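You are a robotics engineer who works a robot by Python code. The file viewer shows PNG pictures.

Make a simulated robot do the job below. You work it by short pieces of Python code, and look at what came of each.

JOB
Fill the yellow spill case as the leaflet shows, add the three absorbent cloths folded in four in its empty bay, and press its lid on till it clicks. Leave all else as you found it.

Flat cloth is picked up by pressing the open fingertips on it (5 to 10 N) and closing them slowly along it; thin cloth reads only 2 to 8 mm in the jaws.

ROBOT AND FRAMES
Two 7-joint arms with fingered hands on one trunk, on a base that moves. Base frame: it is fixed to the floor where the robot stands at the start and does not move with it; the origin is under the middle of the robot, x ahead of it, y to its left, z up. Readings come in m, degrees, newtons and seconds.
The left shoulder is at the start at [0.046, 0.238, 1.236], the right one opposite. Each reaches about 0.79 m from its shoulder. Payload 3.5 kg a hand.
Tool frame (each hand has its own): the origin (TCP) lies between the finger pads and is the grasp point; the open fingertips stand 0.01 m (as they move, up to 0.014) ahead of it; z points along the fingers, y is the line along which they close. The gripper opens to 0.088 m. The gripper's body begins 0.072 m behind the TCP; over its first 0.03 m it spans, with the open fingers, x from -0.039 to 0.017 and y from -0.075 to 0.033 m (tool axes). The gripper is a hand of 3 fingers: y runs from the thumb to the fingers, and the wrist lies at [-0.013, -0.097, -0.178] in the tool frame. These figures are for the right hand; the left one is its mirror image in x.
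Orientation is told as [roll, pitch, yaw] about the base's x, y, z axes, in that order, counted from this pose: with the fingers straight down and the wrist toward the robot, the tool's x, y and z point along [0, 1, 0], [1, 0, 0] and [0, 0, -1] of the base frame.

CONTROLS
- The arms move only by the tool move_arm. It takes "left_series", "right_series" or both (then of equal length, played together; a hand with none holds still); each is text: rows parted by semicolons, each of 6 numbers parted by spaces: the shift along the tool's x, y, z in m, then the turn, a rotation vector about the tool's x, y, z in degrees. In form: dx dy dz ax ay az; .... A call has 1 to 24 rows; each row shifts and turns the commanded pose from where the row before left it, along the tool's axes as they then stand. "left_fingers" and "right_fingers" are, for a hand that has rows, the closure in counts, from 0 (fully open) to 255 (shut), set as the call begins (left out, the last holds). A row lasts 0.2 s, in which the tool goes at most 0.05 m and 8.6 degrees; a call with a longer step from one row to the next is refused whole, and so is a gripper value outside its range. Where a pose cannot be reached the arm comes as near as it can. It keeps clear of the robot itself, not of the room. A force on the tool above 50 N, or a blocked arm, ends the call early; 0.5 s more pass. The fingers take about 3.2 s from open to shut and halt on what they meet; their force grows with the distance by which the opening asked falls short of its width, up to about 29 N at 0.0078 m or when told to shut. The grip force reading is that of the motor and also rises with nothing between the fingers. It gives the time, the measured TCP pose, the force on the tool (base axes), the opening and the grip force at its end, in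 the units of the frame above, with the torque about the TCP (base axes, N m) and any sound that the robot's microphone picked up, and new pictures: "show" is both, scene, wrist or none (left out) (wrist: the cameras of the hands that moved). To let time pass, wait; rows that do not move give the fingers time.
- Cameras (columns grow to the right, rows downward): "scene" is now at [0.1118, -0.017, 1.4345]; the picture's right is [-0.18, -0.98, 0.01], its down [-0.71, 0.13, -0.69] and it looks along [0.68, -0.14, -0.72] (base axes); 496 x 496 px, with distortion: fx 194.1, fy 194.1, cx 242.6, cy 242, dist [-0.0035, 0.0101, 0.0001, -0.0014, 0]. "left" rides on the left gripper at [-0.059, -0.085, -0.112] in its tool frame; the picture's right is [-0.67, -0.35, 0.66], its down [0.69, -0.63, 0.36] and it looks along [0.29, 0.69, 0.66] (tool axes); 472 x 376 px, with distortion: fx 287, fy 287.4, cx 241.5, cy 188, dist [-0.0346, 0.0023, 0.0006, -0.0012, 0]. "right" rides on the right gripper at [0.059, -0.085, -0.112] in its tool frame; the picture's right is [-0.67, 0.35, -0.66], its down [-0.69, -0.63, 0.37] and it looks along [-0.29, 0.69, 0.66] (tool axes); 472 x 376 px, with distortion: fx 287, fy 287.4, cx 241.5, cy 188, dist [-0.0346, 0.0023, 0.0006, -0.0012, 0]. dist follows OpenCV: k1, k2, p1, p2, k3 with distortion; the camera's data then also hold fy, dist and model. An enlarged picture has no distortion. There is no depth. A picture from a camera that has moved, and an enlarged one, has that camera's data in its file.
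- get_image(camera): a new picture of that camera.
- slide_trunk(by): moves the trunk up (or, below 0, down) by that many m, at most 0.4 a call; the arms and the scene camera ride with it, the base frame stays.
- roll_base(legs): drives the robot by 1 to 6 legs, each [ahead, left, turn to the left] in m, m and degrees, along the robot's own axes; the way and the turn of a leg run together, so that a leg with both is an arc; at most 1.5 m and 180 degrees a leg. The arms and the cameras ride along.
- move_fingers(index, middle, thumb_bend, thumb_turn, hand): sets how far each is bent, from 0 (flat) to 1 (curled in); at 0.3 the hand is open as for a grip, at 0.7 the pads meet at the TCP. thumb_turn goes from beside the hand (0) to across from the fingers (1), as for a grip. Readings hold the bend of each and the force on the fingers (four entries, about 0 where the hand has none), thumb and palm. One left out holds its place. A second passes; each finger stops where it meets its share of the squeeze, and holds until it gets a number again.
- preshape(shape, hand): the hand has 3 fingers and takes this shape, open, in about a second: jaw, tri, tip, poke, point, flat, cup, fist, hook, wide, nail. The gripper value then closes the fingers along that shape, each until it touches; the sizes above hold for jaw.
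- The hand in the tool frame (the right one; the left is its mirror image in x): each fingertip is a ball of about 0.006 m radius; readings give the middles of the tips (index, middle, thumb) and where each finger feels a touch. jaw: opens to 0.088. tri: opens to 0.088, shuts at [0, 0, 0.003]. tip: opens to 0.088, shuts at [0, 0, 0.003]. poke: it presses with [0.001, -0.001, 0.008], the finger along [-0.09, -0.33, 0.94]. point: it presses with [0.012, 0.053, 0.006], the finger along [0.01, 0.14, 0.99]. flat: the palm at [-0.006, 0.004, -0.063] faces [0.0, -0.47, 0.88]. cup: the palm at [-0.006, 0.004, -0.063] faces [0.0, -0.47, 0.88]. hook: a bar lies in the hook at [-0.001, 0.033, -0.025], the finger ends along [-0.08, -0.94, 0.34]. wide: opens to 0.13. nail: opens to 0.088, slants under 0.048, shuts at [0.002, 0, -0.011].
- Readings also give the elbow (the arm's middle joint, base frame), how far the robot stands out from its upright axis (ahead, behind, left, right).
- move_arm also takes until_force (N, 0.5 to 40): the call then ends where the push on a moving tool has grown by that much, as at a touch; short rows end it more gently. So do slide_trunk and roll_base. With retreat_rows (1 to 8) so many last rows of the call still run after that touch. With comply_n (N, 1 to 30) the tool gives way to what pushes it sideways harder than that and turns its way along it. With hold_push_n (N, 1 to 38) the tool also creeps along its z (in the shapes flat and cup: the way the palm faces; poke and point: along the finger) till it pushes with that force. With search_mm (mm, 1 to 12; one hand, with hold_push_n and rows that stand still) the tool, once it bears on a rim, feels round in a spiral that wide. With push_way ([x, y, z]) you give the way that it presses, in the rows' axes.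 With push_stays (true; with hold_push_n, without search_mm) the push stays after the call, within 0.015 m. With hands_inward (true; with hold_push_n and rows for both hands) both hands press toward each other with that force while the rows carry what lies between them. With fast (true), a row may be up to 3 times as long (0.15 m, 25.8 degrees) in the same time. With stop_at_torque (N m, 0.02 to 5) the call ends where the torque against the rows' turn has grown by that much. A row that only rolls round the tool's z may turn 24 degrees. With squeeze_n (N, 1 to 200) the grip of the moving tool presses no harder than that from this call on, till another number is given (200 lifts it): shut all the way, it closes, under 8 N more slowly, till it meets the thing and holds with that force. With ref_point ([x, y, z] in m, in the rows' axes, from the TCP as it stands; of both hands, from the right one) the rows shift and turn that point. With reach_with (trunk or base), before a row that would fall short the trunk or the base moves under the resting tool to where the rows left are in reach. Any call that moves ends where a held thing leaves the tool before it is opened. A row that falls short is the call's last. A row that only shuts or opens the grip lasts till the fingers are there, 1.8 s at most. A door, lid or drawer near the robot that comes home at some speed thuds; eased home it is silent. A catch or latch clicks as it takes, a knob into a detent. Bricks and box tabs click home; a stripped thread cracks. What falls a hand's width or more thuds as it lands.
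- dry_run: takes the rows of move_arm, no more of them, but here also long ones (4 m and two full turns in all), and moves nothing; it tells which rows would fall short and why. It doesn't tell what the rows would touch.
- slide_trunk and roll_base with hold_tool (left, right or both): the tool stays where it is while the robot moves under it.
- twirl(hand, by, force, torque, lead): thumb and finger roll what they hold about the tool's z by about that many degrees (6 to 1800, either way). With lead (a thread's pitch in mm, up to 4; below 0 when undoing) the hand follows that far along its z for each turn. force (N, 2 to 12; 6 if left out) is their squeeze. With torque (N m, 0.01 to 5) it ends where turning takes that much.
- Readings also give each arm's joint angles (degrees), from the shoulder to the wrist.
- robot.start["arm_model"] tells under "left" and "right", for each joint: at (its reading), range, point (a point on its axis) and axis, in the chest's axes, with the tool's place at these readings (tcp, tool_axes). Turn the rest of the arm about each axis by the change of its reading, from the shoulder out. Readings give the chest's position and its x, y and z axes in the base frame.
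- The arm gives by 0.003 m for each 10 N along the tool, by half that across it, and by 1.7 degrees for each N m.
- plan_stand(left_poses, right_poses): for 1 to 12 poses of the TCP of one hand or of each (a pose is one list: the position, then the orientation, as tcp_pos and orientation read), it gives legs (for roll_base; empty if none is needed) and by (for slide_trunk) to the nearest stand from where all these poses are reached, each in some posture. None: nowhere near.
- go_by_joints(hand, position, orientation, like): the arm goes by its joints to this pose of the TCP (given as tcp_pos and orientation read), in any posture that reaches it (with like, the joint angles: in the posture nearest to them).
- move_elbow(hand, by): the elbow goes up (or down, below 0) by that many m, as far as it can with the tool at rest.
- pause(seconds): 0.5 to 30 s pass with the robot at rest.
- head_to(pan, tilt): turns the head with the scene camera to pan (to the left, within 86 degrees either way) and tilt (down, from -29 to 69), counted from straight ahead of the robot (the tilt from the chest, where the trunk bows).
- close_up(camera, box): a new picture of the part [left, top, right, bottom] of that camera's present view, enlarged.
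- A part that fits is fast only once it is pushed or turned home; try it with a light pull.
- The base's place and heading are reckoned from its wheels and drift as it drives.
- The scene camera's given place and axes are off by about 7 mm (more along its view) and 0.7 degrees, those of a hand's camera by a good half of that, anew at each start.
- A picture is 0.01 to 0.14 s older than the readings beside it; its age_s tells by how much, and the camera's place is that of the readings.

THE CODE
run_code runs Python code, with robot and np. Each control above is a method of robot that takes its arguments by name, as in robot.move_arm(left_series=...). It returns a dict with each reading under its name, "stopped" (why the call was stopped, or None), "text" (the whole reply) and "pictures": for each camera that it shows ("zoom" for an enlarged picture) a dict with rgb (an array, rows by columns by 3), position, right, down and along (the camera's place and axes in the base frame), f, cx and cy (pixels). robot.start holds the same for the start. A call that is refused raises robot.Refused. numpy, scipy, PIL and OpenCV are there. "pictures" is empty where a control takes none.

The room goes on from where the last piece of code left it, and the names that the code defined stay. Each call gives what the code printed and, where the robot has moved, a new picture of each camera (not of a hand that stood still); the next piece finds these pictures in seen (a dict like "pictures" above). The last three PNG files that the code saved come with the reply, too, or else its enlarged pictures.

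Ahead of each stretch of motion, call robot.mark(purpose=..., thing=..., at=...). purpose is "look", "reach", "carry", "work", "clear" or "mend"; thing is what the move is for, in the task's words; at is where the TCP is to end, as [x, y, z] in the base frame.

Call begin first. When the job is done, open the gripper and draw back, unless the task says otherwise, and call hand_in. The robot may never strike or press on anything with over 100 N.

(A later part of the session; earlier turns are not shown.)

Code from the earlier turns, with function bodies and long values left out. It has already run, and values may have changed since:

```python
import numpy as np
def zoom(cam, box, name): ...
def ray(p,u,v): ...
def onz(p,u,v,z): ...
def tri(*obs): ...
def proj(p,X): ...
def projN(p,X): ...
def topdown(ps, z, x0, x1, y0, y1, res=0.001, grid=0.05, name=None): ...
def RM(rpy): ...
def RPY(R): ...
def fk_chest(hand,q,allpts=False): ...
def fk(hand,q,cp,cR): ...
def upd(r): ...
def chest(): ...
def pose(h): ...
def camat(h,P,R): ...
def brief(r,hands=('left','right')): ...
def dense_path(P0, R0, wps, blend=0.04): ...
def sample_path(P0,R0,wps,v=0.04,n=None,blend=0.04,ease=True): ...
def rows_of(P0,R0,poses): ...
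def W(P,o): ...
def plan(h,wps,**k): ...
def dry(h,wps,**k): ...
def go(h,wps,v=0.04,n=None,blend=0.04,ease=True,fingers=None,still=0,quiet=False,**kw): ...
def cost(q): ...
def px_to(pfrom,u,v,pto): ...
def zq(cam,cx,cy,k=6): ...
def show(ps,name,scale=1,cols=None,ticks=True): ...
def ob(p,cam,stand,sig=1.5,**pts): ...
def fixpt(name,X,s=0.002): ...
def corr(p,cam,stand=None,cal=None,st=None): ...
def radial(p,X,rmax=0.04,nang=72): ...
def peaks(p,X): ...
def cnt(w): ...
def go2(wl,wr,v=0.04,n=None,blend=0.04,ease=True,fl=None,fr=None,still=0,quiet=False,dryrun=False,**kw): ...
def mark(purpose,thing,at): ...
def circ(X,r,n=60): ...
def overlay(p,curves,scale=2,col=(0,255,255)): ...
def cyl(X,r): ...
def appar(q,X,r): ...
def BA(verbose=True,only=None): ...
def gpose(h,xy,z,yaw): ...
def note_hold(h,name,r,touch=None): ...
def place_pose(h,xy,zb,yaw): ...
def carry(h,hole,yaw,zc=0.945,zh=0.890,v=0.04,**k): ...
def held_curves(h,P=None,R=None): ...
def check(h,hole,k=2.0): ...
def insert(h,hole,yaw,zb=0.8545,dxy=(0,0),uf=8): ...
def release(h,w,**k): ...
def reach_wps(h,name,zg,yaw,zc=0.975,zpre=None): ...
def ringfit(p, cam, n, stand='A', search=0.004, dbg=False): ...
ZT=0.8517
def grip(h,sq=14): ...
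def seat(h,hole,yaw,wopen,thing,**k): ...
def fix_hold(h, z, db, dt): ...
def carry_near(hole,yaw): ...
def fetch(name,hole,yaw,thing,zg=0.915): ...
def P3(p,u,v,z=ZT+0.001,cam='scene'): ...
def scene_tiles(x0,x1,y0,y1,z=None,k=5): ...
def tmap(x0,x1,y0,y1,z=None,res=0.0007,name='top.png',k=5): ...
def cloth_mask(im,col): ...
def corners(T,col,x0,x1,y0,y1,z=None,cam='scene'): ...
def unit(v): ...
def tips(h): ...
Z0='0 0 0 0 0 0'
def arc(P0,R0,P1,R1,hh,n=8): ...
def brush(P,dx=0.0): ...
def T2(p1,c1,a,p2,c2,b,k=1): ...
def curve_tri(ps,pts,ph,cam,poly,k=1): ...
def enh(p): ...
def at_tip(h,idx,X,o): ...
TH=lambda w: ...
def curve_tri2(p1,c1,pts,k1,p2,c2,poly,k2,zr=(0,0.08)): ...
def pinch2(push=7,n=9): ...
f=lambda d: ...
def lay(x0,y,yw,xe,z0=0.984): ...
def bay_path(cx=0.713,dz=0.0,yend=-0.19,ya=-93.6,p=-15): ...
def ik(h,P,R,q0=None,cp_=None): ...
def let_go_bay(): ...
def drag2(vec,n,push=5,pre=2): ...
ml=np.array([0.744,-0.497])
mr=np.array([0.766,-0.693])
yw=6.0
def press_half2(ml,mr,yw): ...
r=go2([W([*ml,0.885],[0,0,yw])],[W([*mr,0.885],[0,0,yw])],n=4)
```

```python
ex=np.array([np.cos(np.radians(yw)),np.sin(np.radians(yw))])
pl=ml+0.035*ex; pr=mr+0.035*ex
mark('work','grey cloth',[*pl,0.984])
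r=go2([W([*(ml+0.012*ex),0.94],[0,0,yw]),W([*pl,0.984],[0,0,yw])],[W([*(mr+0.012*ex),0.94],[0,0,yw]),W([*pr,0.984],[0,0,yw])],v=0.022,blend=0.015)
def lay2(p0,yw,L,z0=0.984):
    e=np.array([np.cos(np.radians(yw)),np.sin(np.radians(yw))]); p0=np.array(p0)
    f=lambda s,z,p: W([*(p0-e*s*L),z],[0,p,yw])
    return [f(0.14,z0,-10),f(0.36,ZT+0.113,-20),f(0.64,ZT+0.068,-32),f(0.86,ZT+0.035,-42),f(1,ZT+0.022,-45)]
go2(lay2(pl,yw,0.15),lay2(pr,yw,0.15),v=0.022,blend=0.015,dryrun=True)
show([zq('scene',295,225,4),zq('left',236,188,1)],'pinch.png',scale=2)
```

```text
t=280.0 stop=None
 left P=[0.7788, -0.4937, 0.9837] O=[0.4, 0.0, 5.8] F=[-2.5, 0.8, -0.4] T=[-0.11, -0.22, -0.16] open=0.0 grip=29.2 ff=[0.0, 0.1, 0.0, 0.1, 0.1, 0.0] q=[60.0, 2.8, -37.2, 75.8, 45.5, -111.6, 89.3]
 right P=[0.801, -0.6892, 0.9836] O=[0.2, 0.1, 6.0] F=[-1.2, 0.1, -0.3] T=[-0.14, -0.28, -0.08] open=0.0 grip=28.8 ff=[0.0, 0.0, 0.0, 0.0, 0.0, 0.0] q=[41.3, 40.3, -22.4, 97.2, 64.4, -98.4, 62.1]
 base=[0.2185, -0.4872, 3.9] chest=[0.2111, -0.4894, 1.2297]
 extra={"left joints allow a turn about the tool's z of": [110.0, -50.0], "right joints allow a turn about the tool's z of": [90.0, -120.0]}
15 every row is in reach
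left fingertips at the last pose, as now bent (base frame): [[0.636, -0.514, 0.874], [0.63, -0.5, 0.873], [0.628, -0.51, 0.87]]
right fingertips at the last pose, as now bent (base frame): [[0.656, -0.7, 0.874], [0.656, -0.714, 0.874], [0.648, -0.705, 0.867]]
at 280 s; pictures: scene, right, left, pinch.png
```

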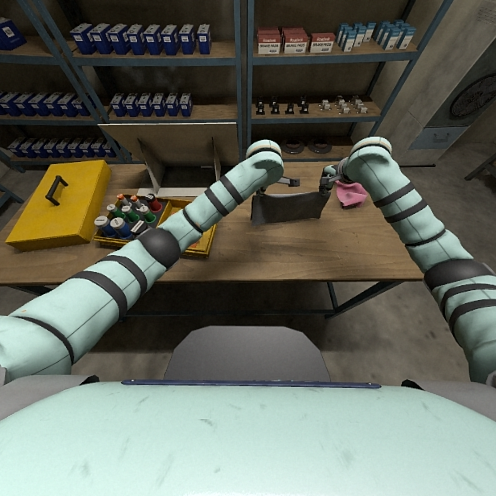

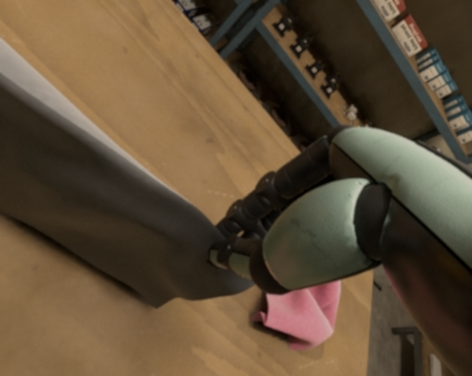

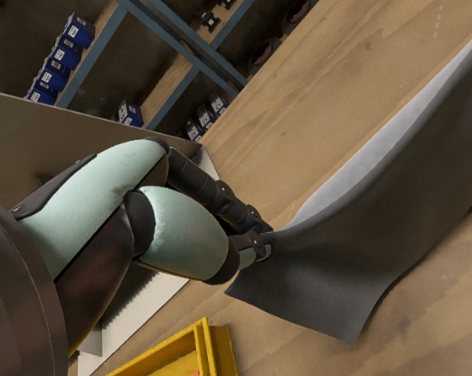

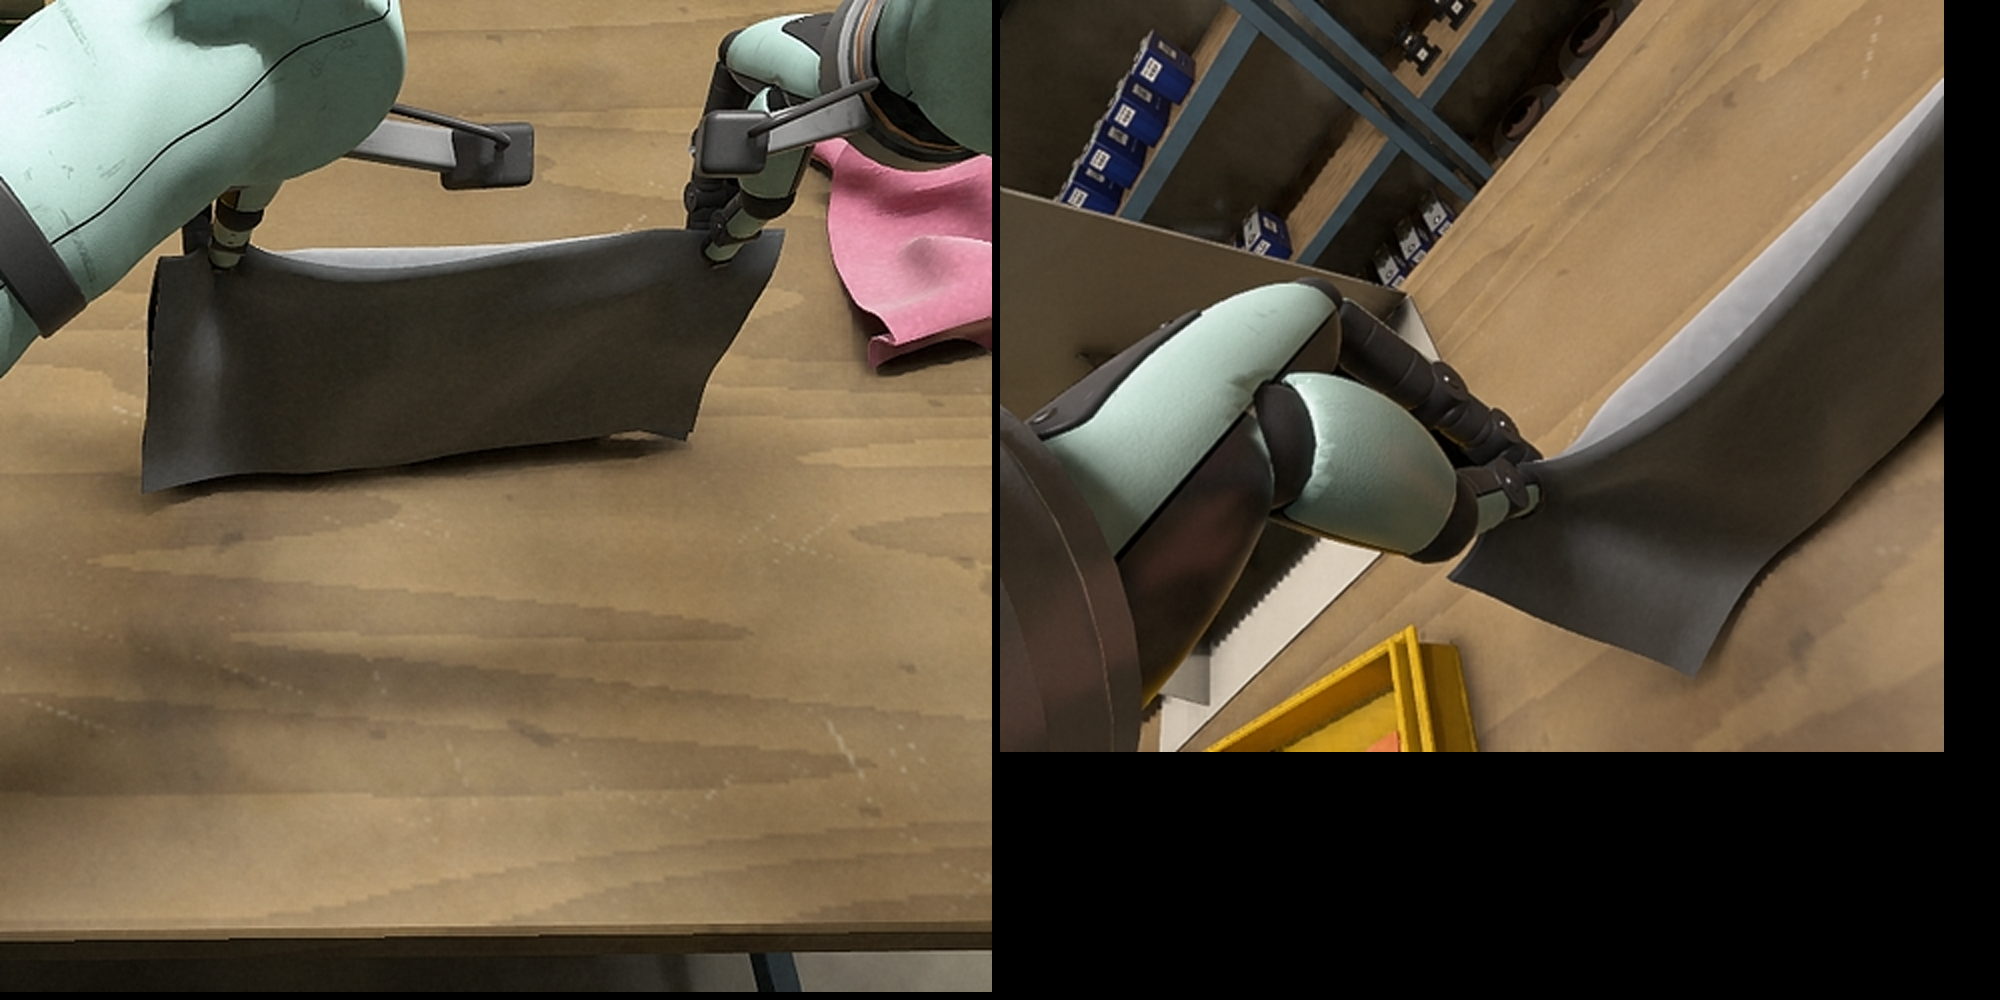

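```python
mark('work','grey cloth',[*(pl-0.15*ex),ZT+0.022])
r=go2(lay2(pl,yw,0.15),lay2(pr,yw,0.15),v=0.022,blend=0.015,still=1)
show([zq('scene',298,232,4),zq('left',290,200,1.3)],'pinch.png',scale=2)
```

```text
t=284.8 stop=None
 left P=[0.6296, -0.5092, 0.874] O=[-0.1, -44.7, 6.2] F=[-1.3, -1.0, -0.7] T=[0.22, -0.07, -0.01] open=0.0 grip=28.6 ff=[0.0, 0.1, 0.1, 0.0, 0.0, 0.0] q=[35.7, 8.9, -82.1, 93.0, -13.0, -112.3, 130.6]
 right P=[0.6518, -0.7058, 0.8741] O=[-0.3, -45.0, 6.5] F=[-2.9, -1.0, 0.1] T=[-0.05, -0.3, 0.03] open=0.0 grip=29.7 ff=[0.1, 0.1, 0.1, 0.1, 0.0, 0.0] q=[-15.8, 25.0, -16.9, 116.3, -43.1, -22.9, 73.4]
 base=[0.2185, -0.4872, 3.9] chest=[0.2084, -0.4894, 1.2306]
 extra={"left joints allow a turn about the tool's z of": [140.0, -30.0], "right joints allow a turn about the tool's z of": [40.0, -140.0]}
at 285 s; pictures: scene, right, left, pinch.png
```

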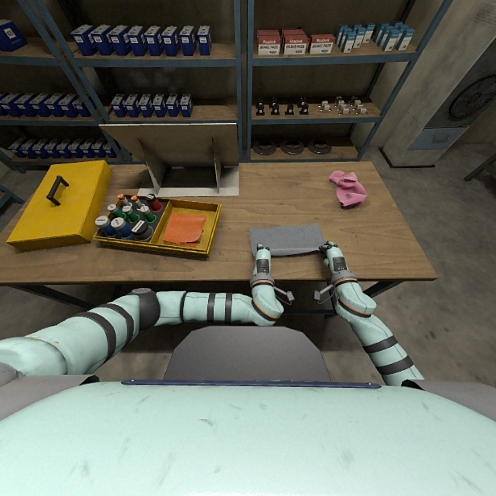

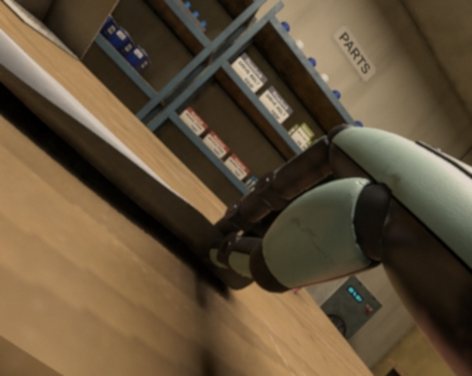

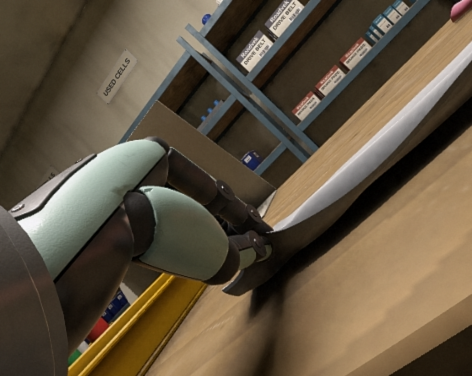

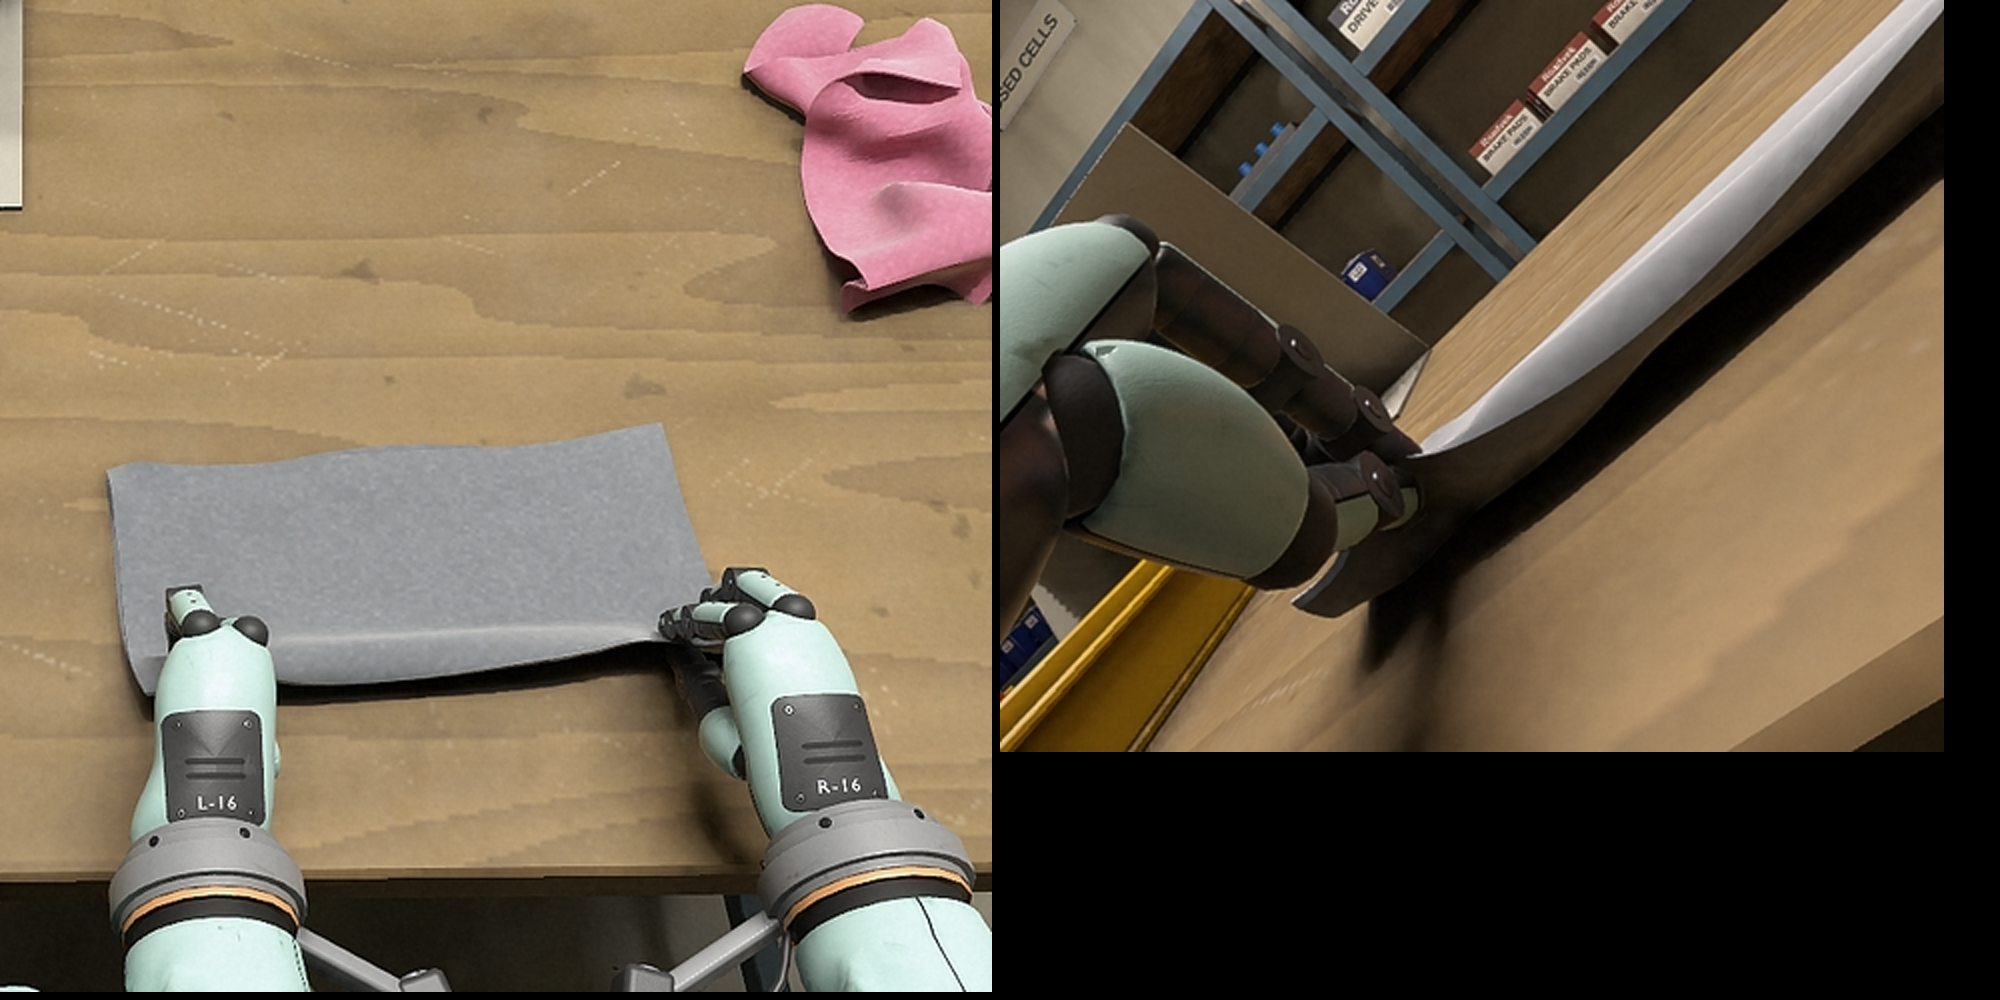

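```python
T=tmap(0.58,0.84,-0.78,-0.42,z=ZT+0.003,res=0.0004)
```

```text
at 285 s; pictures: top.png
```

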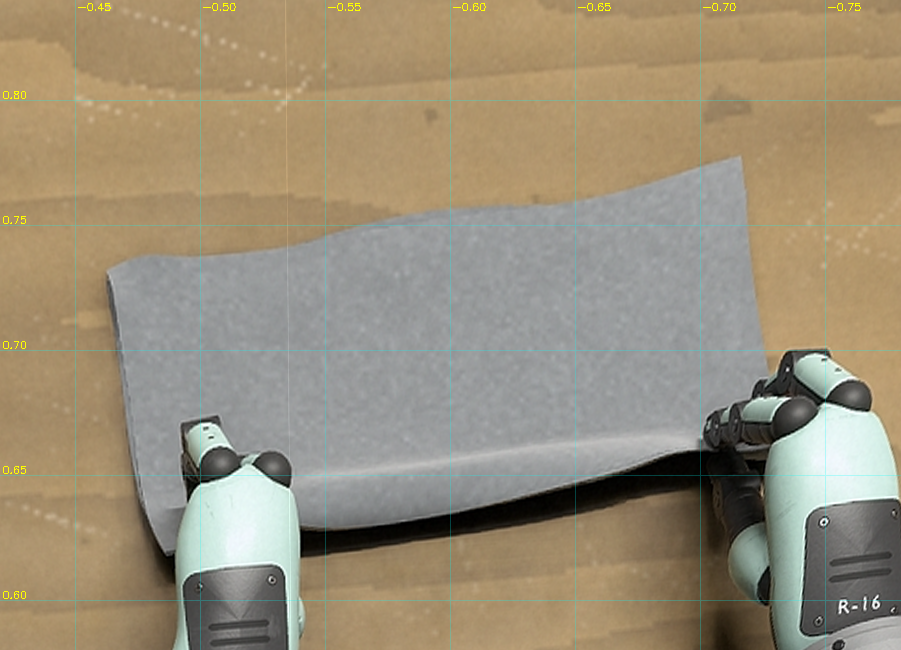

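```python
show([zq('scene',262,236,12),zq('scene',290,232,12)],'pinch.png',scale=2)
```

```text
at 285 s; pictures: pinch.png
```

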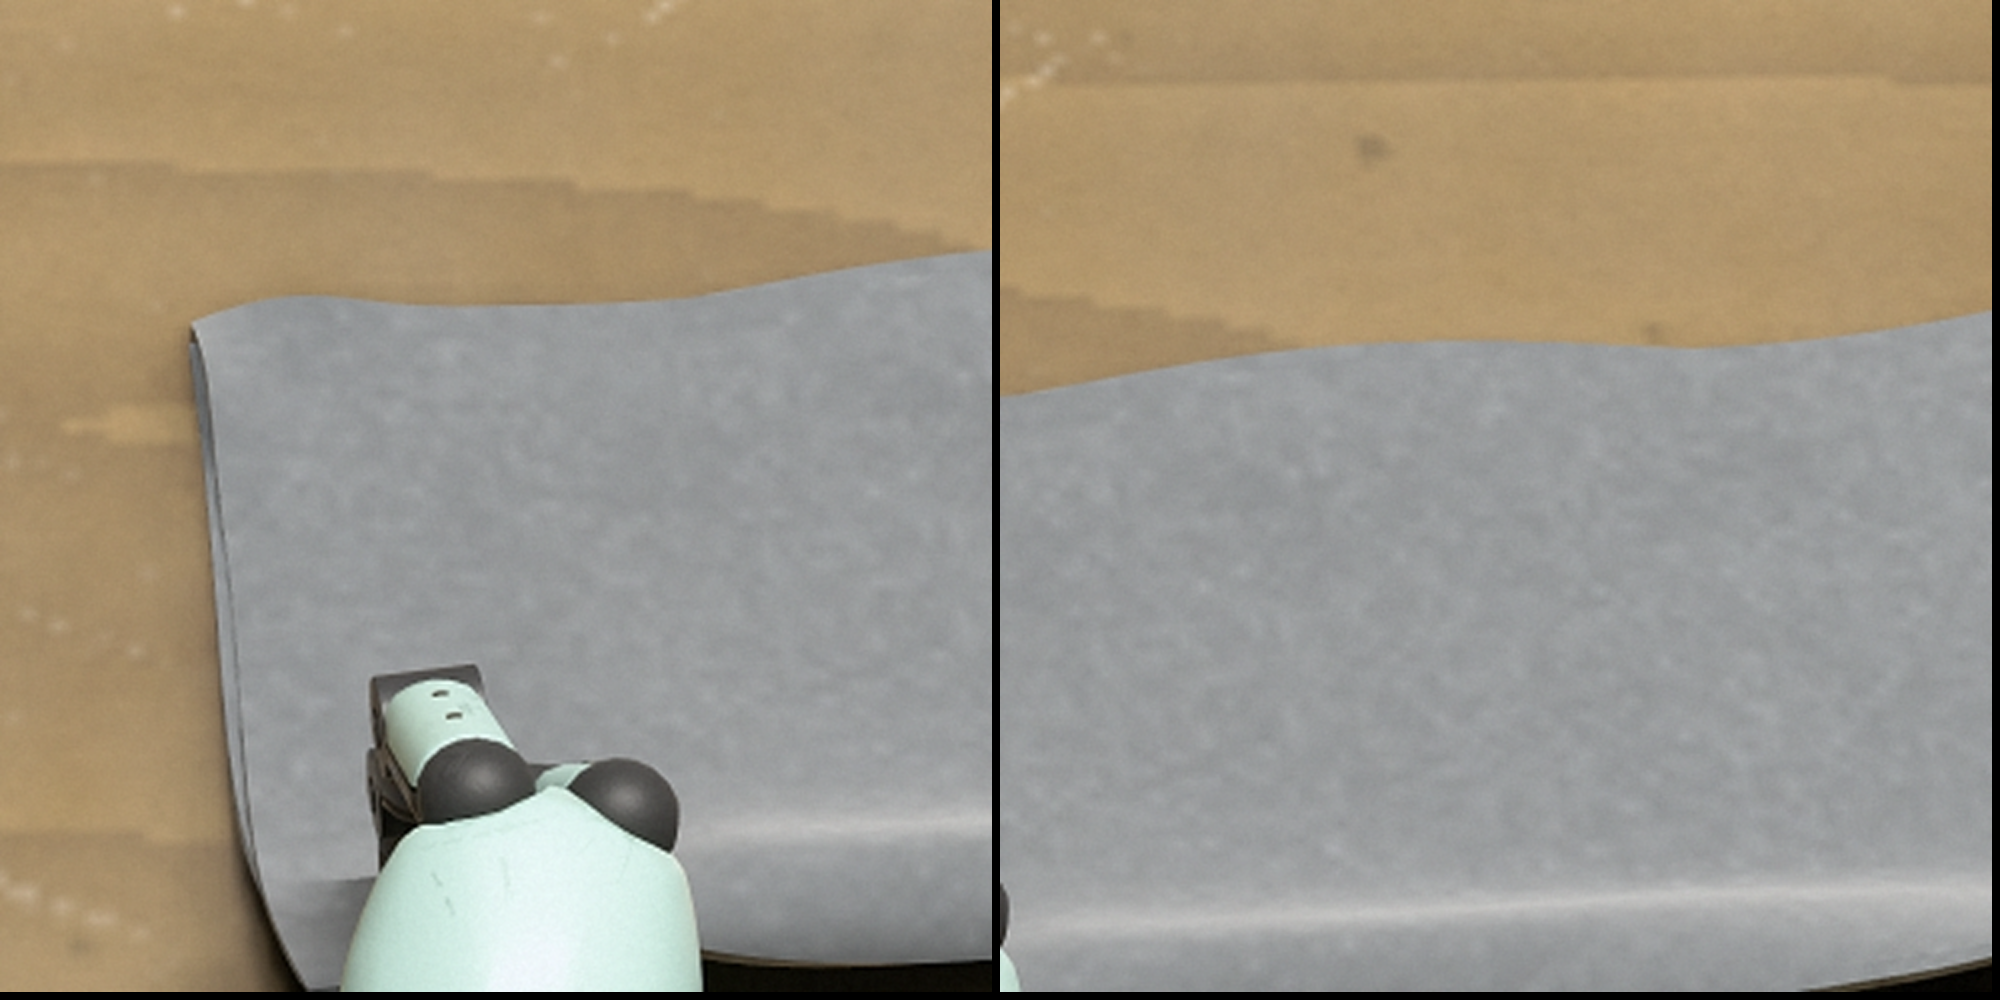

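```python
Pl,Rl=pose('left');Pr,Rr=pose('right')
mark('clear','grey cloth',Pl+[-0.04,0,0.06])
r=go2([(Pl+[0,0,0.004],Rl)],[(Pr+[0,0,0.004],Rr)],n=4,ease=False,fl=cnt(0.022),fr=cnt(0.022),quiet=True)
e3=np.array([*ex,0])
r=go2([(Pl-0.02*e3+[0,0,0.010],Rl),(Pl-0.038*e3+[0,0,0.03],Rl)],[(Pr-0.02*e3+[0,0,0.010],Rr),(Pr-0.038*e3+[0,0,0.03],Rr)],v=0.02,blend=0.01,still=1)
T=tmap(0.56,0.84,-0.78,-0.42,z=ZT+0.003,res=0.0004)
```

```text
t=287.9 stop=None
 left P=[0.5916, -0.5132, 0.9043] O=[-0.1, -44.7, 6.2] F=[-0.6, -0.6, -0.6] T=[0.09, 0.0, -0.08] open=0.0206 grip=0.1 ff=[0.1, 0.0, 0.1, 0.0, 0.0, 0.0] q=[31.3, 8.5, -81.7, 102.2, -14.4, -118.6, 125.8]
 right P=[0.6136, -0.7102, 0.9044] O=[-0.3, -45.0, 6.4] F=[-3.0, -0.4, 0.3] T=[-0.01, -0.29, -0.14] open=0.0242 grip=0.0 ff=[0.1, 0.1, 0.0, 0.0, 0.0, 0.0] q=[-22.6, 28.4, -17.0, 126.7, -38.9, -26.7, 71.5]
 base=[0.2185, -0.4872, 3.9] chest=[0.2081, -0.4895, 1.2306]
 extra={"left joints allow a turn about the tool's z of": [140.0, -30.0], "right joints allow a turn about the tool's z of": [40.0, -130.0]}
at 288 s; pictures: scene, right, left, top.png
```

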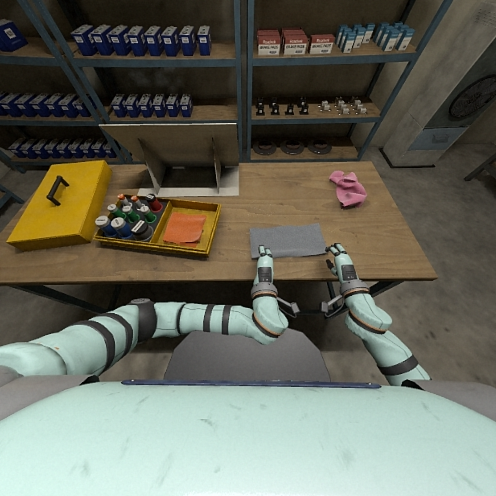

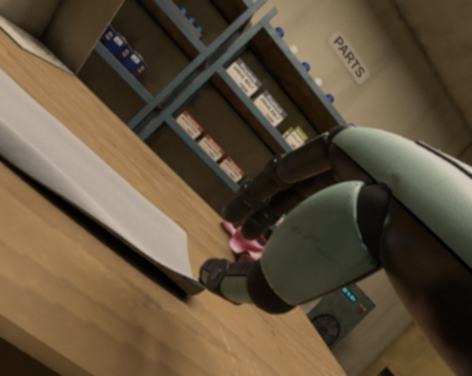

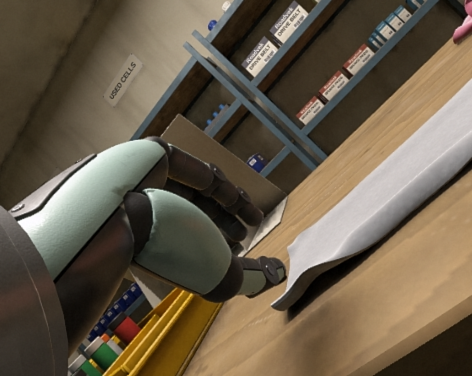

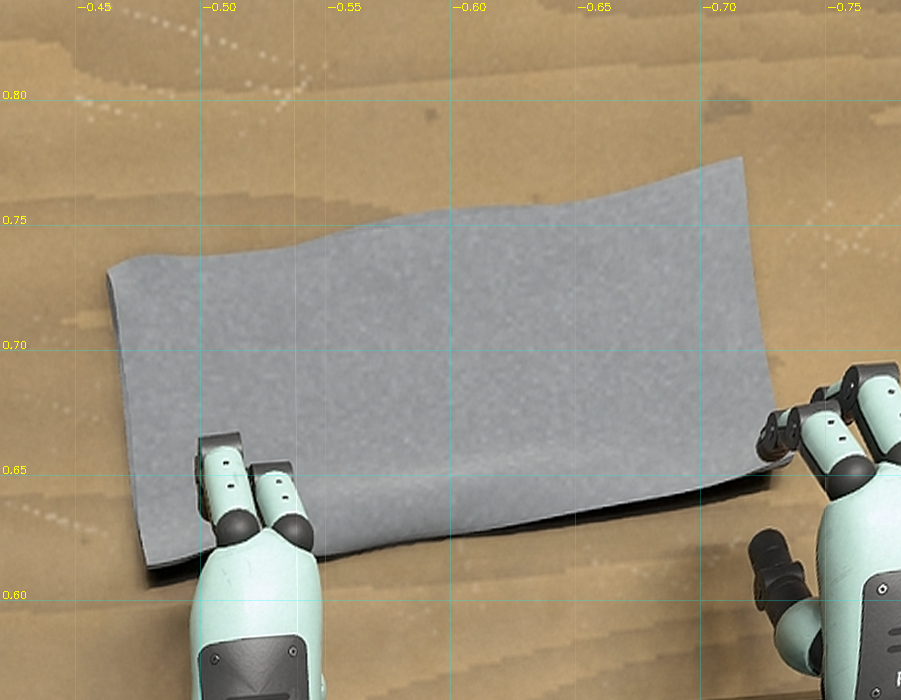

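```python
gc=np.array([0.690,-0.597]); gy=-81.0
wl=[W([0.615,-0.525,0.935],[0,-32,-15]),W([0.675,-0.58,0.925],[0,-5,-68]),W([*gc,0.895],[0,0,gy]),W([*gc,0.876],[0,0,gy])]
wr=[W([0.62,-0.74,0.95],[0,-38,5]),W([0.70,-0.84,0.99],[0,-10,4])]
go2(wl,wr,v=0.04,blend=0.02,dryrun=True)
dry('left',wl[:-1]+[W([*gc,0.86],[0,0,gy]),W([*gc,1.0],[0,0,gy])]+bay_path(cx=0.7144,dz=0.008))
```

```text
17 every row is in reach
left fingertips at the last pose, as now bent (base frame): [[0.688, -0.615, 0.874], [0.702, -0.612, 0.874], [0.688, -0.579, 0.874]]
right fingertips at the last pose, as now bent (base frame): [[0.717, -0.833, 0.99], [0.718, -0.847, 0.99], [0.683, -0.841, 0.985]]
24 rows every row is in reach
left fingertips at the last pose, as now bent (base frame): [[0.712, -0.207, 0.907], [0.726, -0.208, 0.907], [0.72, -0.174, 0.897]]
at 288 s; pictures: scene
```

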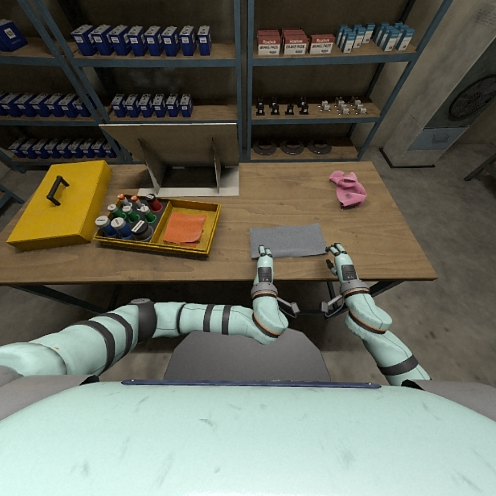

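```python
mark('reach','grey cloth',[*gc,0.862])
r=go2(wl,wr,v=0.04,blend=0.02,fl=cnt(0.04),fr=cnt(0.04),quiet=True)
r=go('left',[W([*gc,0.866],[0,0,gy])],n=3,ease=False)
mark('work','grey cloth',[*gc,0.861])
r=upd(robot.move_arm(left_series=';'.join([Z0]*4),hold_push_n=9)); brief(r,('left',))
r=upd(robot.move_arm(left_series=';'.join([Z0]*4),hold_push_n=9,left_fingers=cnt(0.02))); brief(r,('left',))
show([zq('left',290,230,1.6),zq('scene',290,235,5)],'pinch.png',scale=2)
```

```text
t=293.7 stop=None
 left P=[0.6901, -0.5974, 0.8664] O=[-0.3, 0.3, -81.0] F=[-1.3, 1.4, 1.2] T=[-0.07, -0.04, 0.03] open=0.0381 grip=0.0 ff=[0.1, 0.1, 0.1, 0.0, 0.1, 0.1] q=[77.6, 10.0, -87.2, 59.4, 110.9, -42.4, -19.3]
 base=[0.2185, -0.4872, 3.9] chest=[0.2101, -0.4903, 1.2308]
 extra={"left joints allow a turn about the tool's z of": [30.0, -10.0]}
t=295.0 stop=None
 left P=[0.6905, -0.5976, 0.8608] O=[-0.2, 0.1, -80.9] F=[-0.8, 1.4, 6.0] T=[-0.25, 0.12, 0.1] open=0.0402 grip=0.1 ff=[0.0, 0.0, 0.1, 0.1, 0.0, 0.0] q=[76.7, 9.3, -86.8, 58.0, 110.9, -42.3, -20.7]
 base=[0.2185, -0.4872, 3.9] chest=[0.2092, -0.4902, 1.2308]
 extra={'left_mean force': [-0.67, 0.74, 3.33], 'right_mean force': [-1.98, -0.03, -1.39], "left joints allow a turn about the tool's z of": [30.0, -10.0]}
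t=297.1 stop=None
 left P=[0.6904, -0.5983, 0.8599] O=[-0.2, 0.1, -80.9] F=[0.3, -0.7, 10.5] T=[0.01, 0.02, 0.04] open=0.0111 grip=1.0 ff=[0.0, 0.1, 0.0, 0.1, 0.1, 0.0] q=[76.6, 9.1, -86.7, 57.7, 110.8, -42.3, -20.8]
 base=[0.2185, -0.4872, 3.9] chest=[0.2089, -0.4902, 1.2308]
 extra={'left_mean force': [-0.1, -0.52, 7.49], 'right_mean force': [-2.0, -0.62, -1.17], "left joints allow a turn about the tool's z of": [30.0, -10.0]}
at 297 s; pictures: scene, right, left, pinch.png
```

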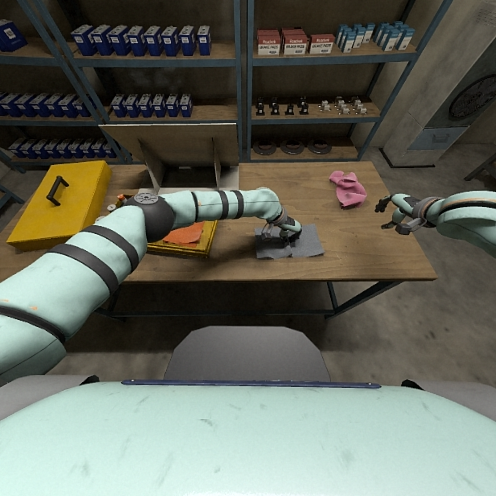

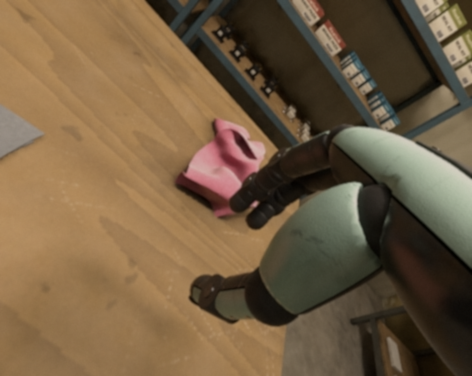

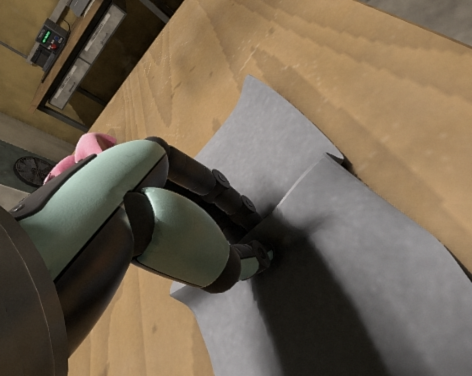

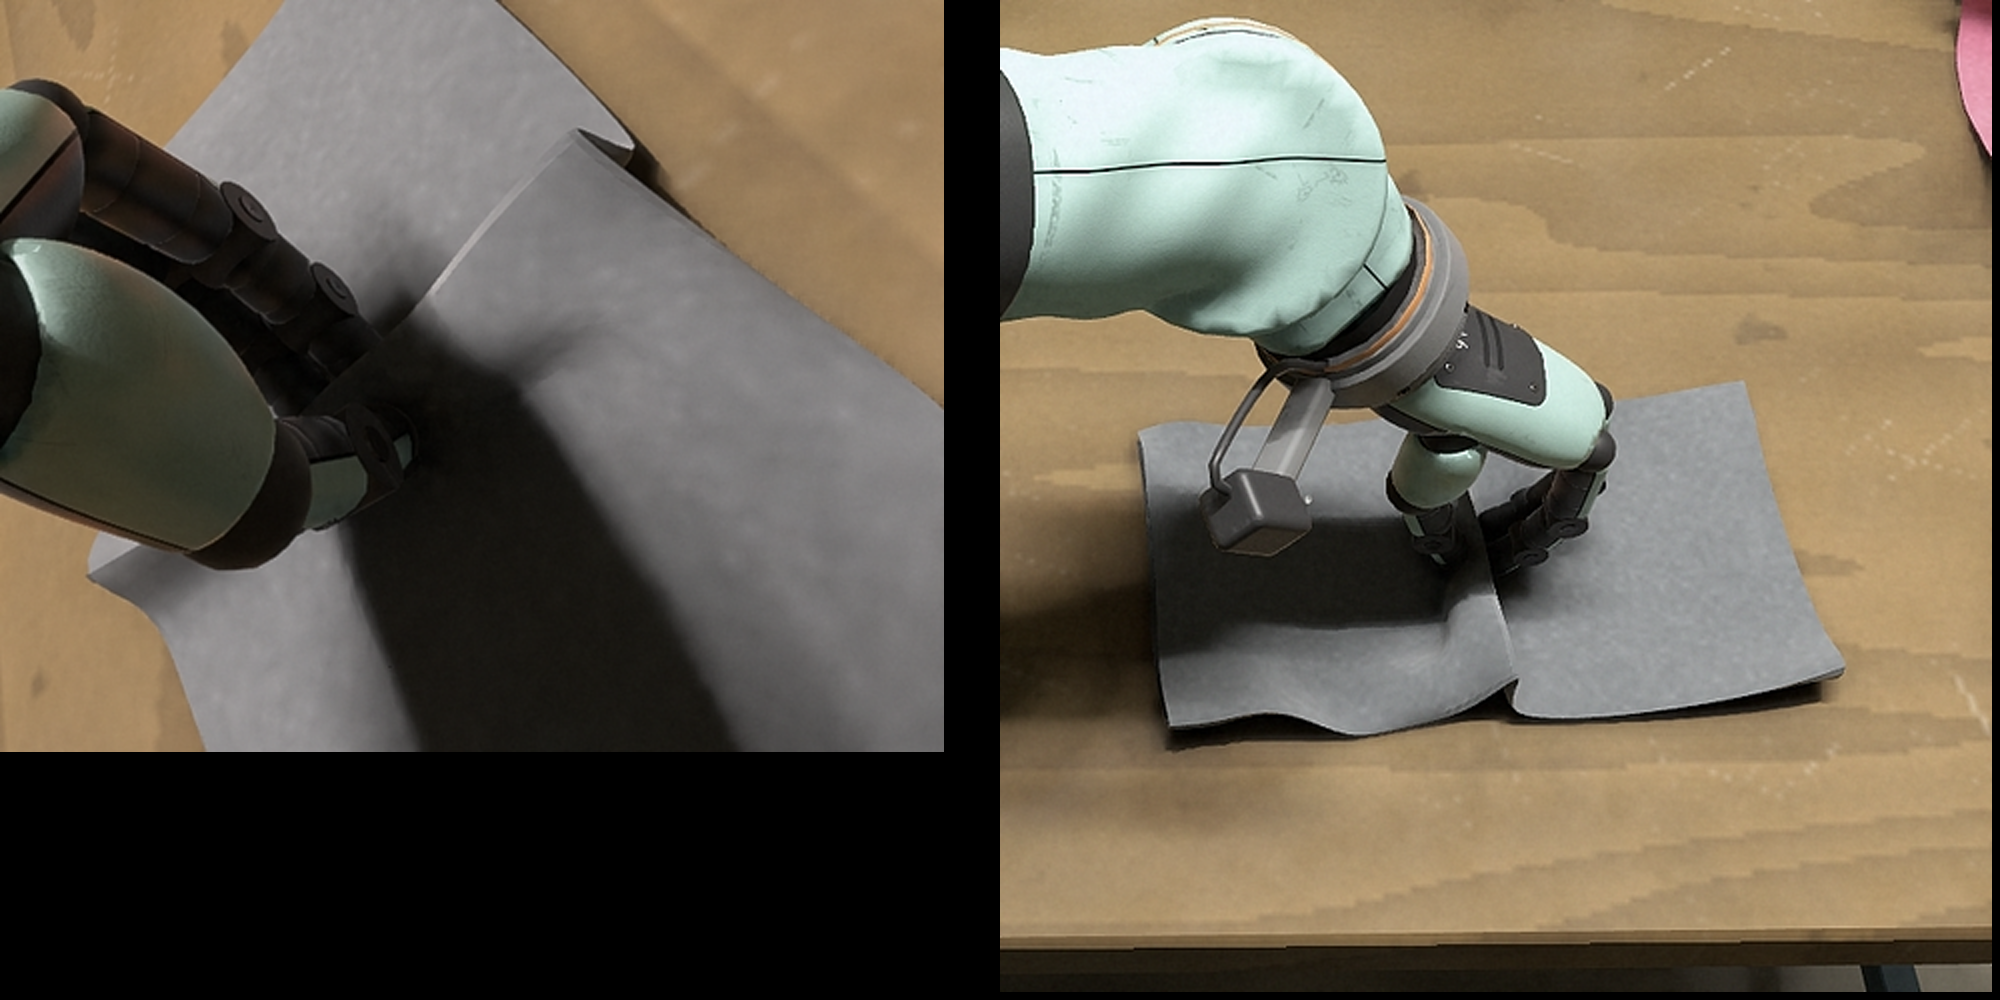

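```python
r=upd(robot.move_arm(left_series=';'.join([Z0]*5),hold_push_n=7,left_fingers=255,squeeze_n=200)); brief(r,('left',))
mark('carry','grey cloth',[*gc,1.0])
r=go('left',[W([*gc,0.89],[0,0,gy])],n=4)
if r['left_grip_force']>15:
    r=go('left',[W([gc[0]+0.003,gc[1]+0.005,1.0],[0,0,gy-4])],v=0.025)
show([zq('left',260,230,1.2),zq('scene',285,225,4)],'pinch.png',scale=2)
```

```text
t=298.9 stop=None
 left P=[0.6906, -0.5978, 0.8603] O=[-0.2, 0.1, -80.9] F=[0.0, 0.3, 6.8] T=[-0.03, 0.04, 0.04] open=0.0052 grip=29.0 ff=[0.0, 0.1, 0.1, 0.0, 0.0, 0.0] q=[76.7, 9.2, -86.7, 57.9, 110.8, -42.4, -20.6]
 base=[0.2185, -0.4872, 3.9] chest=[0.2095, -0.4902, 1.2308]
 extra={'left_mean force': [0.14, -0.33, 7.96], 'right_mean force': [-1.98, -0.62, -1.18], "left joints allow a turn about the tool's z of": [30.0, -10.0]}
t=300.4 stop=None
 left P=[0.689, -0.5964, 0.8876] O=[0.2, 0.3, -81.5] F=[-1.6, 0.6, 0.1] T=[-0.04, -0.1, -0.1] open=0.0043 grip=28.6 ff=[0.0, 0.0, 0.1, 0.0, 0.0, 0.0] q=[79.7, 12.2, -86.8, 63.6, 109.8, -43.4, -15.9]
 base=[0.2185, -0.4872, 3.9] chest=[0.2101, -0.4903, 1.2307]
 extra={"left joints allow a turn about the tool's z of": [30.0, -10.0]}
t=302.1 stop=None
 left P=[0.6936, -0.5915, 1.0001] O=[-0.1, -0.1, -84.6] F=[-1.6, 0.4, -1.1] T=[-0.1, -0.13, 0.06] open=0.0042 grip=28.9 ff=[0.0, 0.0, 0.0, 0.0, 0.1, 0.0] q=[89.7, 19.5, -81.7, 72.0, 119.5, -53.5, -11.9]
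 base=[0.2185, -0.4872, 3.9] chest=[0.21, -0.4902, 1.2313]
 extra={"left joints allow a turn about the tool's z of": [40.0, -100.0]}
at 302 s; pictures: scene, left, pinch.png
```

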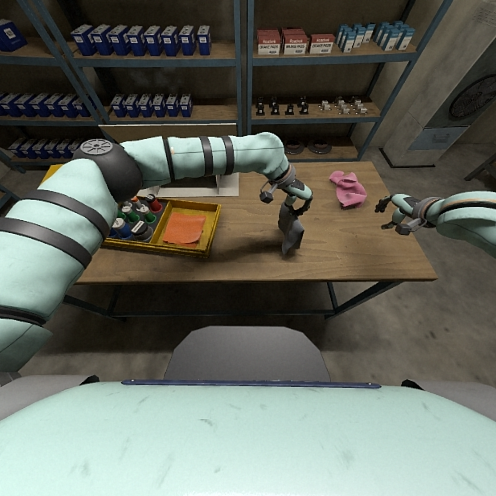

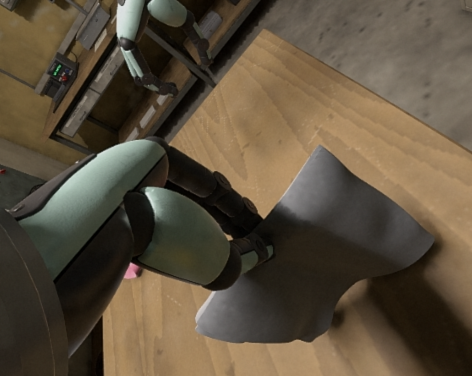

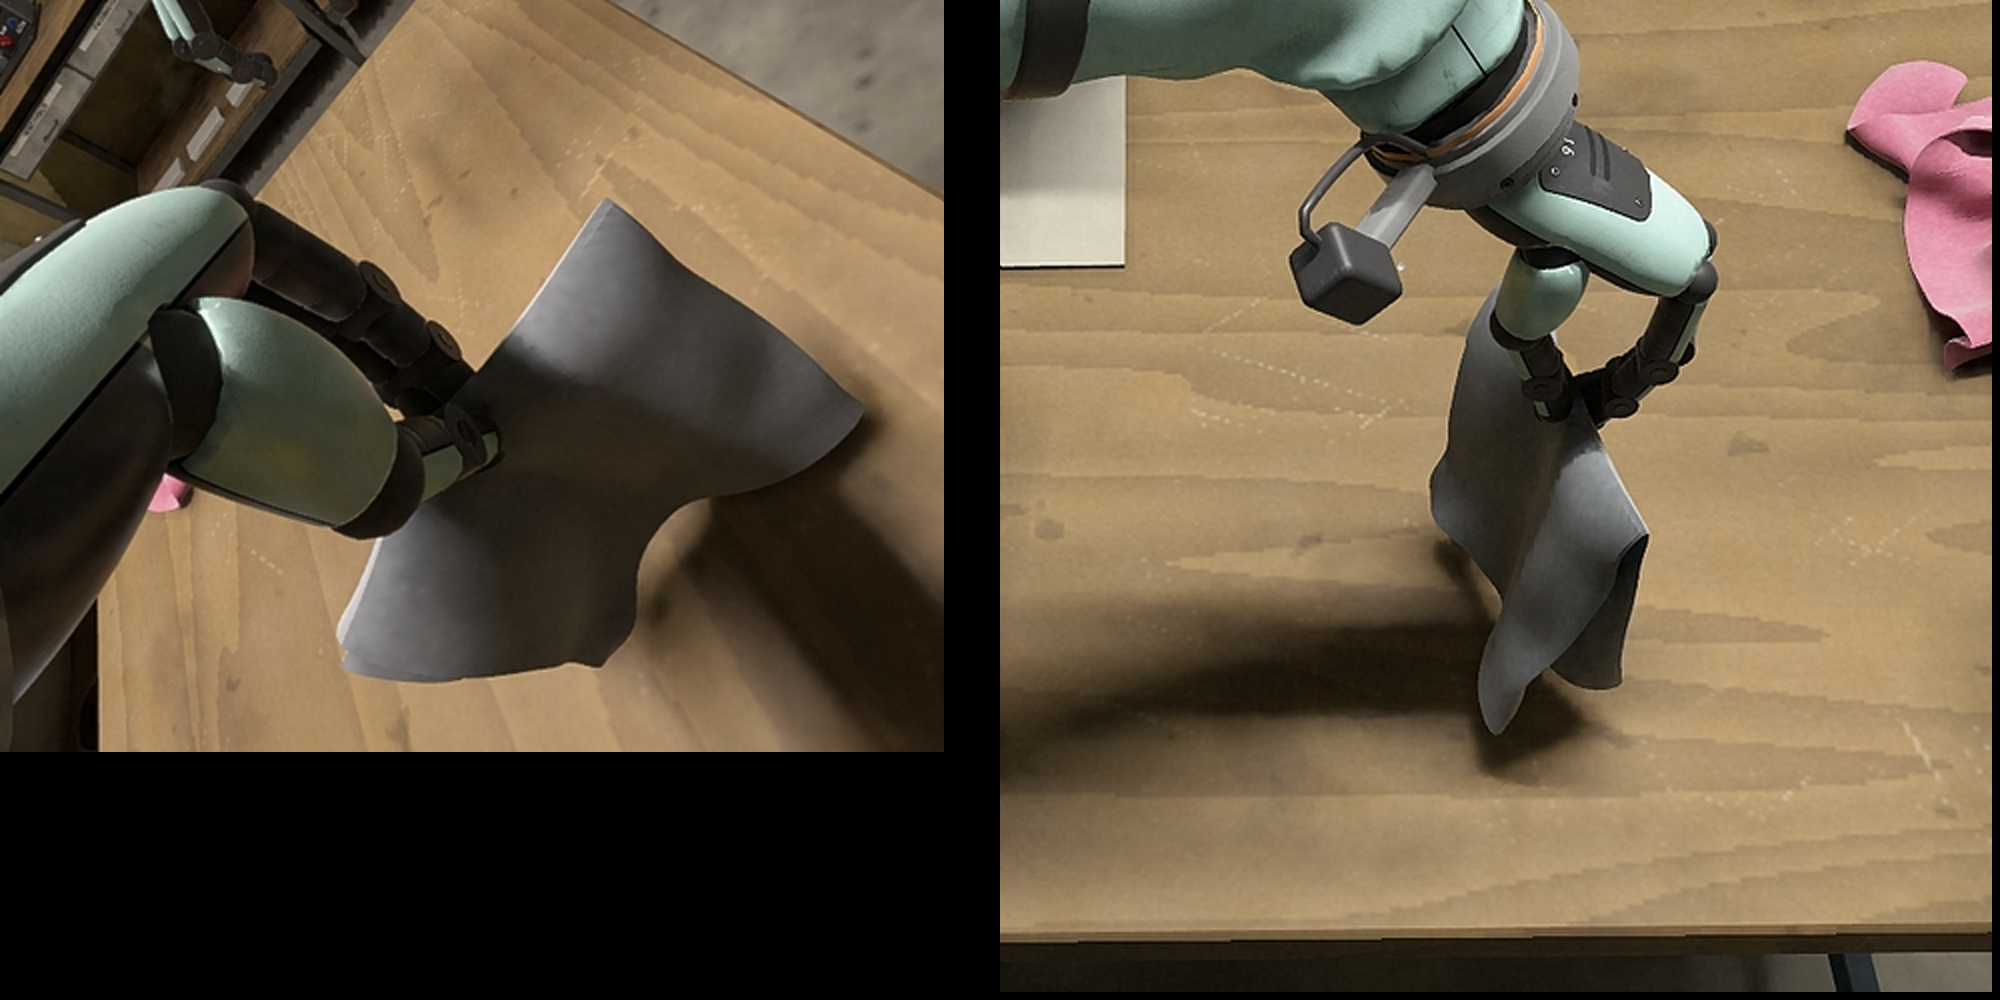

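```python
wp=bay_path(cx=0.7144,dz=0.006)
dry('left',wp)
mark('carry','grey cloth',wp[-1][0])
r=go('left',wp,v=0.028,blend=0.02,still=1)
show([zq('left',260,230,1.2),zq('scene',188,228,5)],'pinch.png',scale=2)
```

```text
13 rows every row is in reach
left fingertips at the last pose, as now bent (base frame): [[0.713, -0.197, 0.901], [0.723, -0.197, 0.902], [0.717, -0.186, 0.9]]
t=308.4 stop=None
 left P=[0.7182, -0.1894, 0.9016] O=[-0.1, -15.1, -93.9] F=[0.3, 0.2, -0.3] T=[-0.16, 0.06, -0.01] open=0.0041 grip=29.2 ff=[0.1, 0.0, 0.0, 0.0, 0.2, 0.0] q=[51.3, 44.0, -39.6, 47.1, 147.7, -104.8, -66.1]
 base=[0.2185, -0.4872, 3.9] chest=[0.2097, -0.4887, 1.2315]
 extra={"left joints allow a turn about the tool's z of": [20.0, -70.0]}
at 309 s; pictures: scene, left, pinch.png
```

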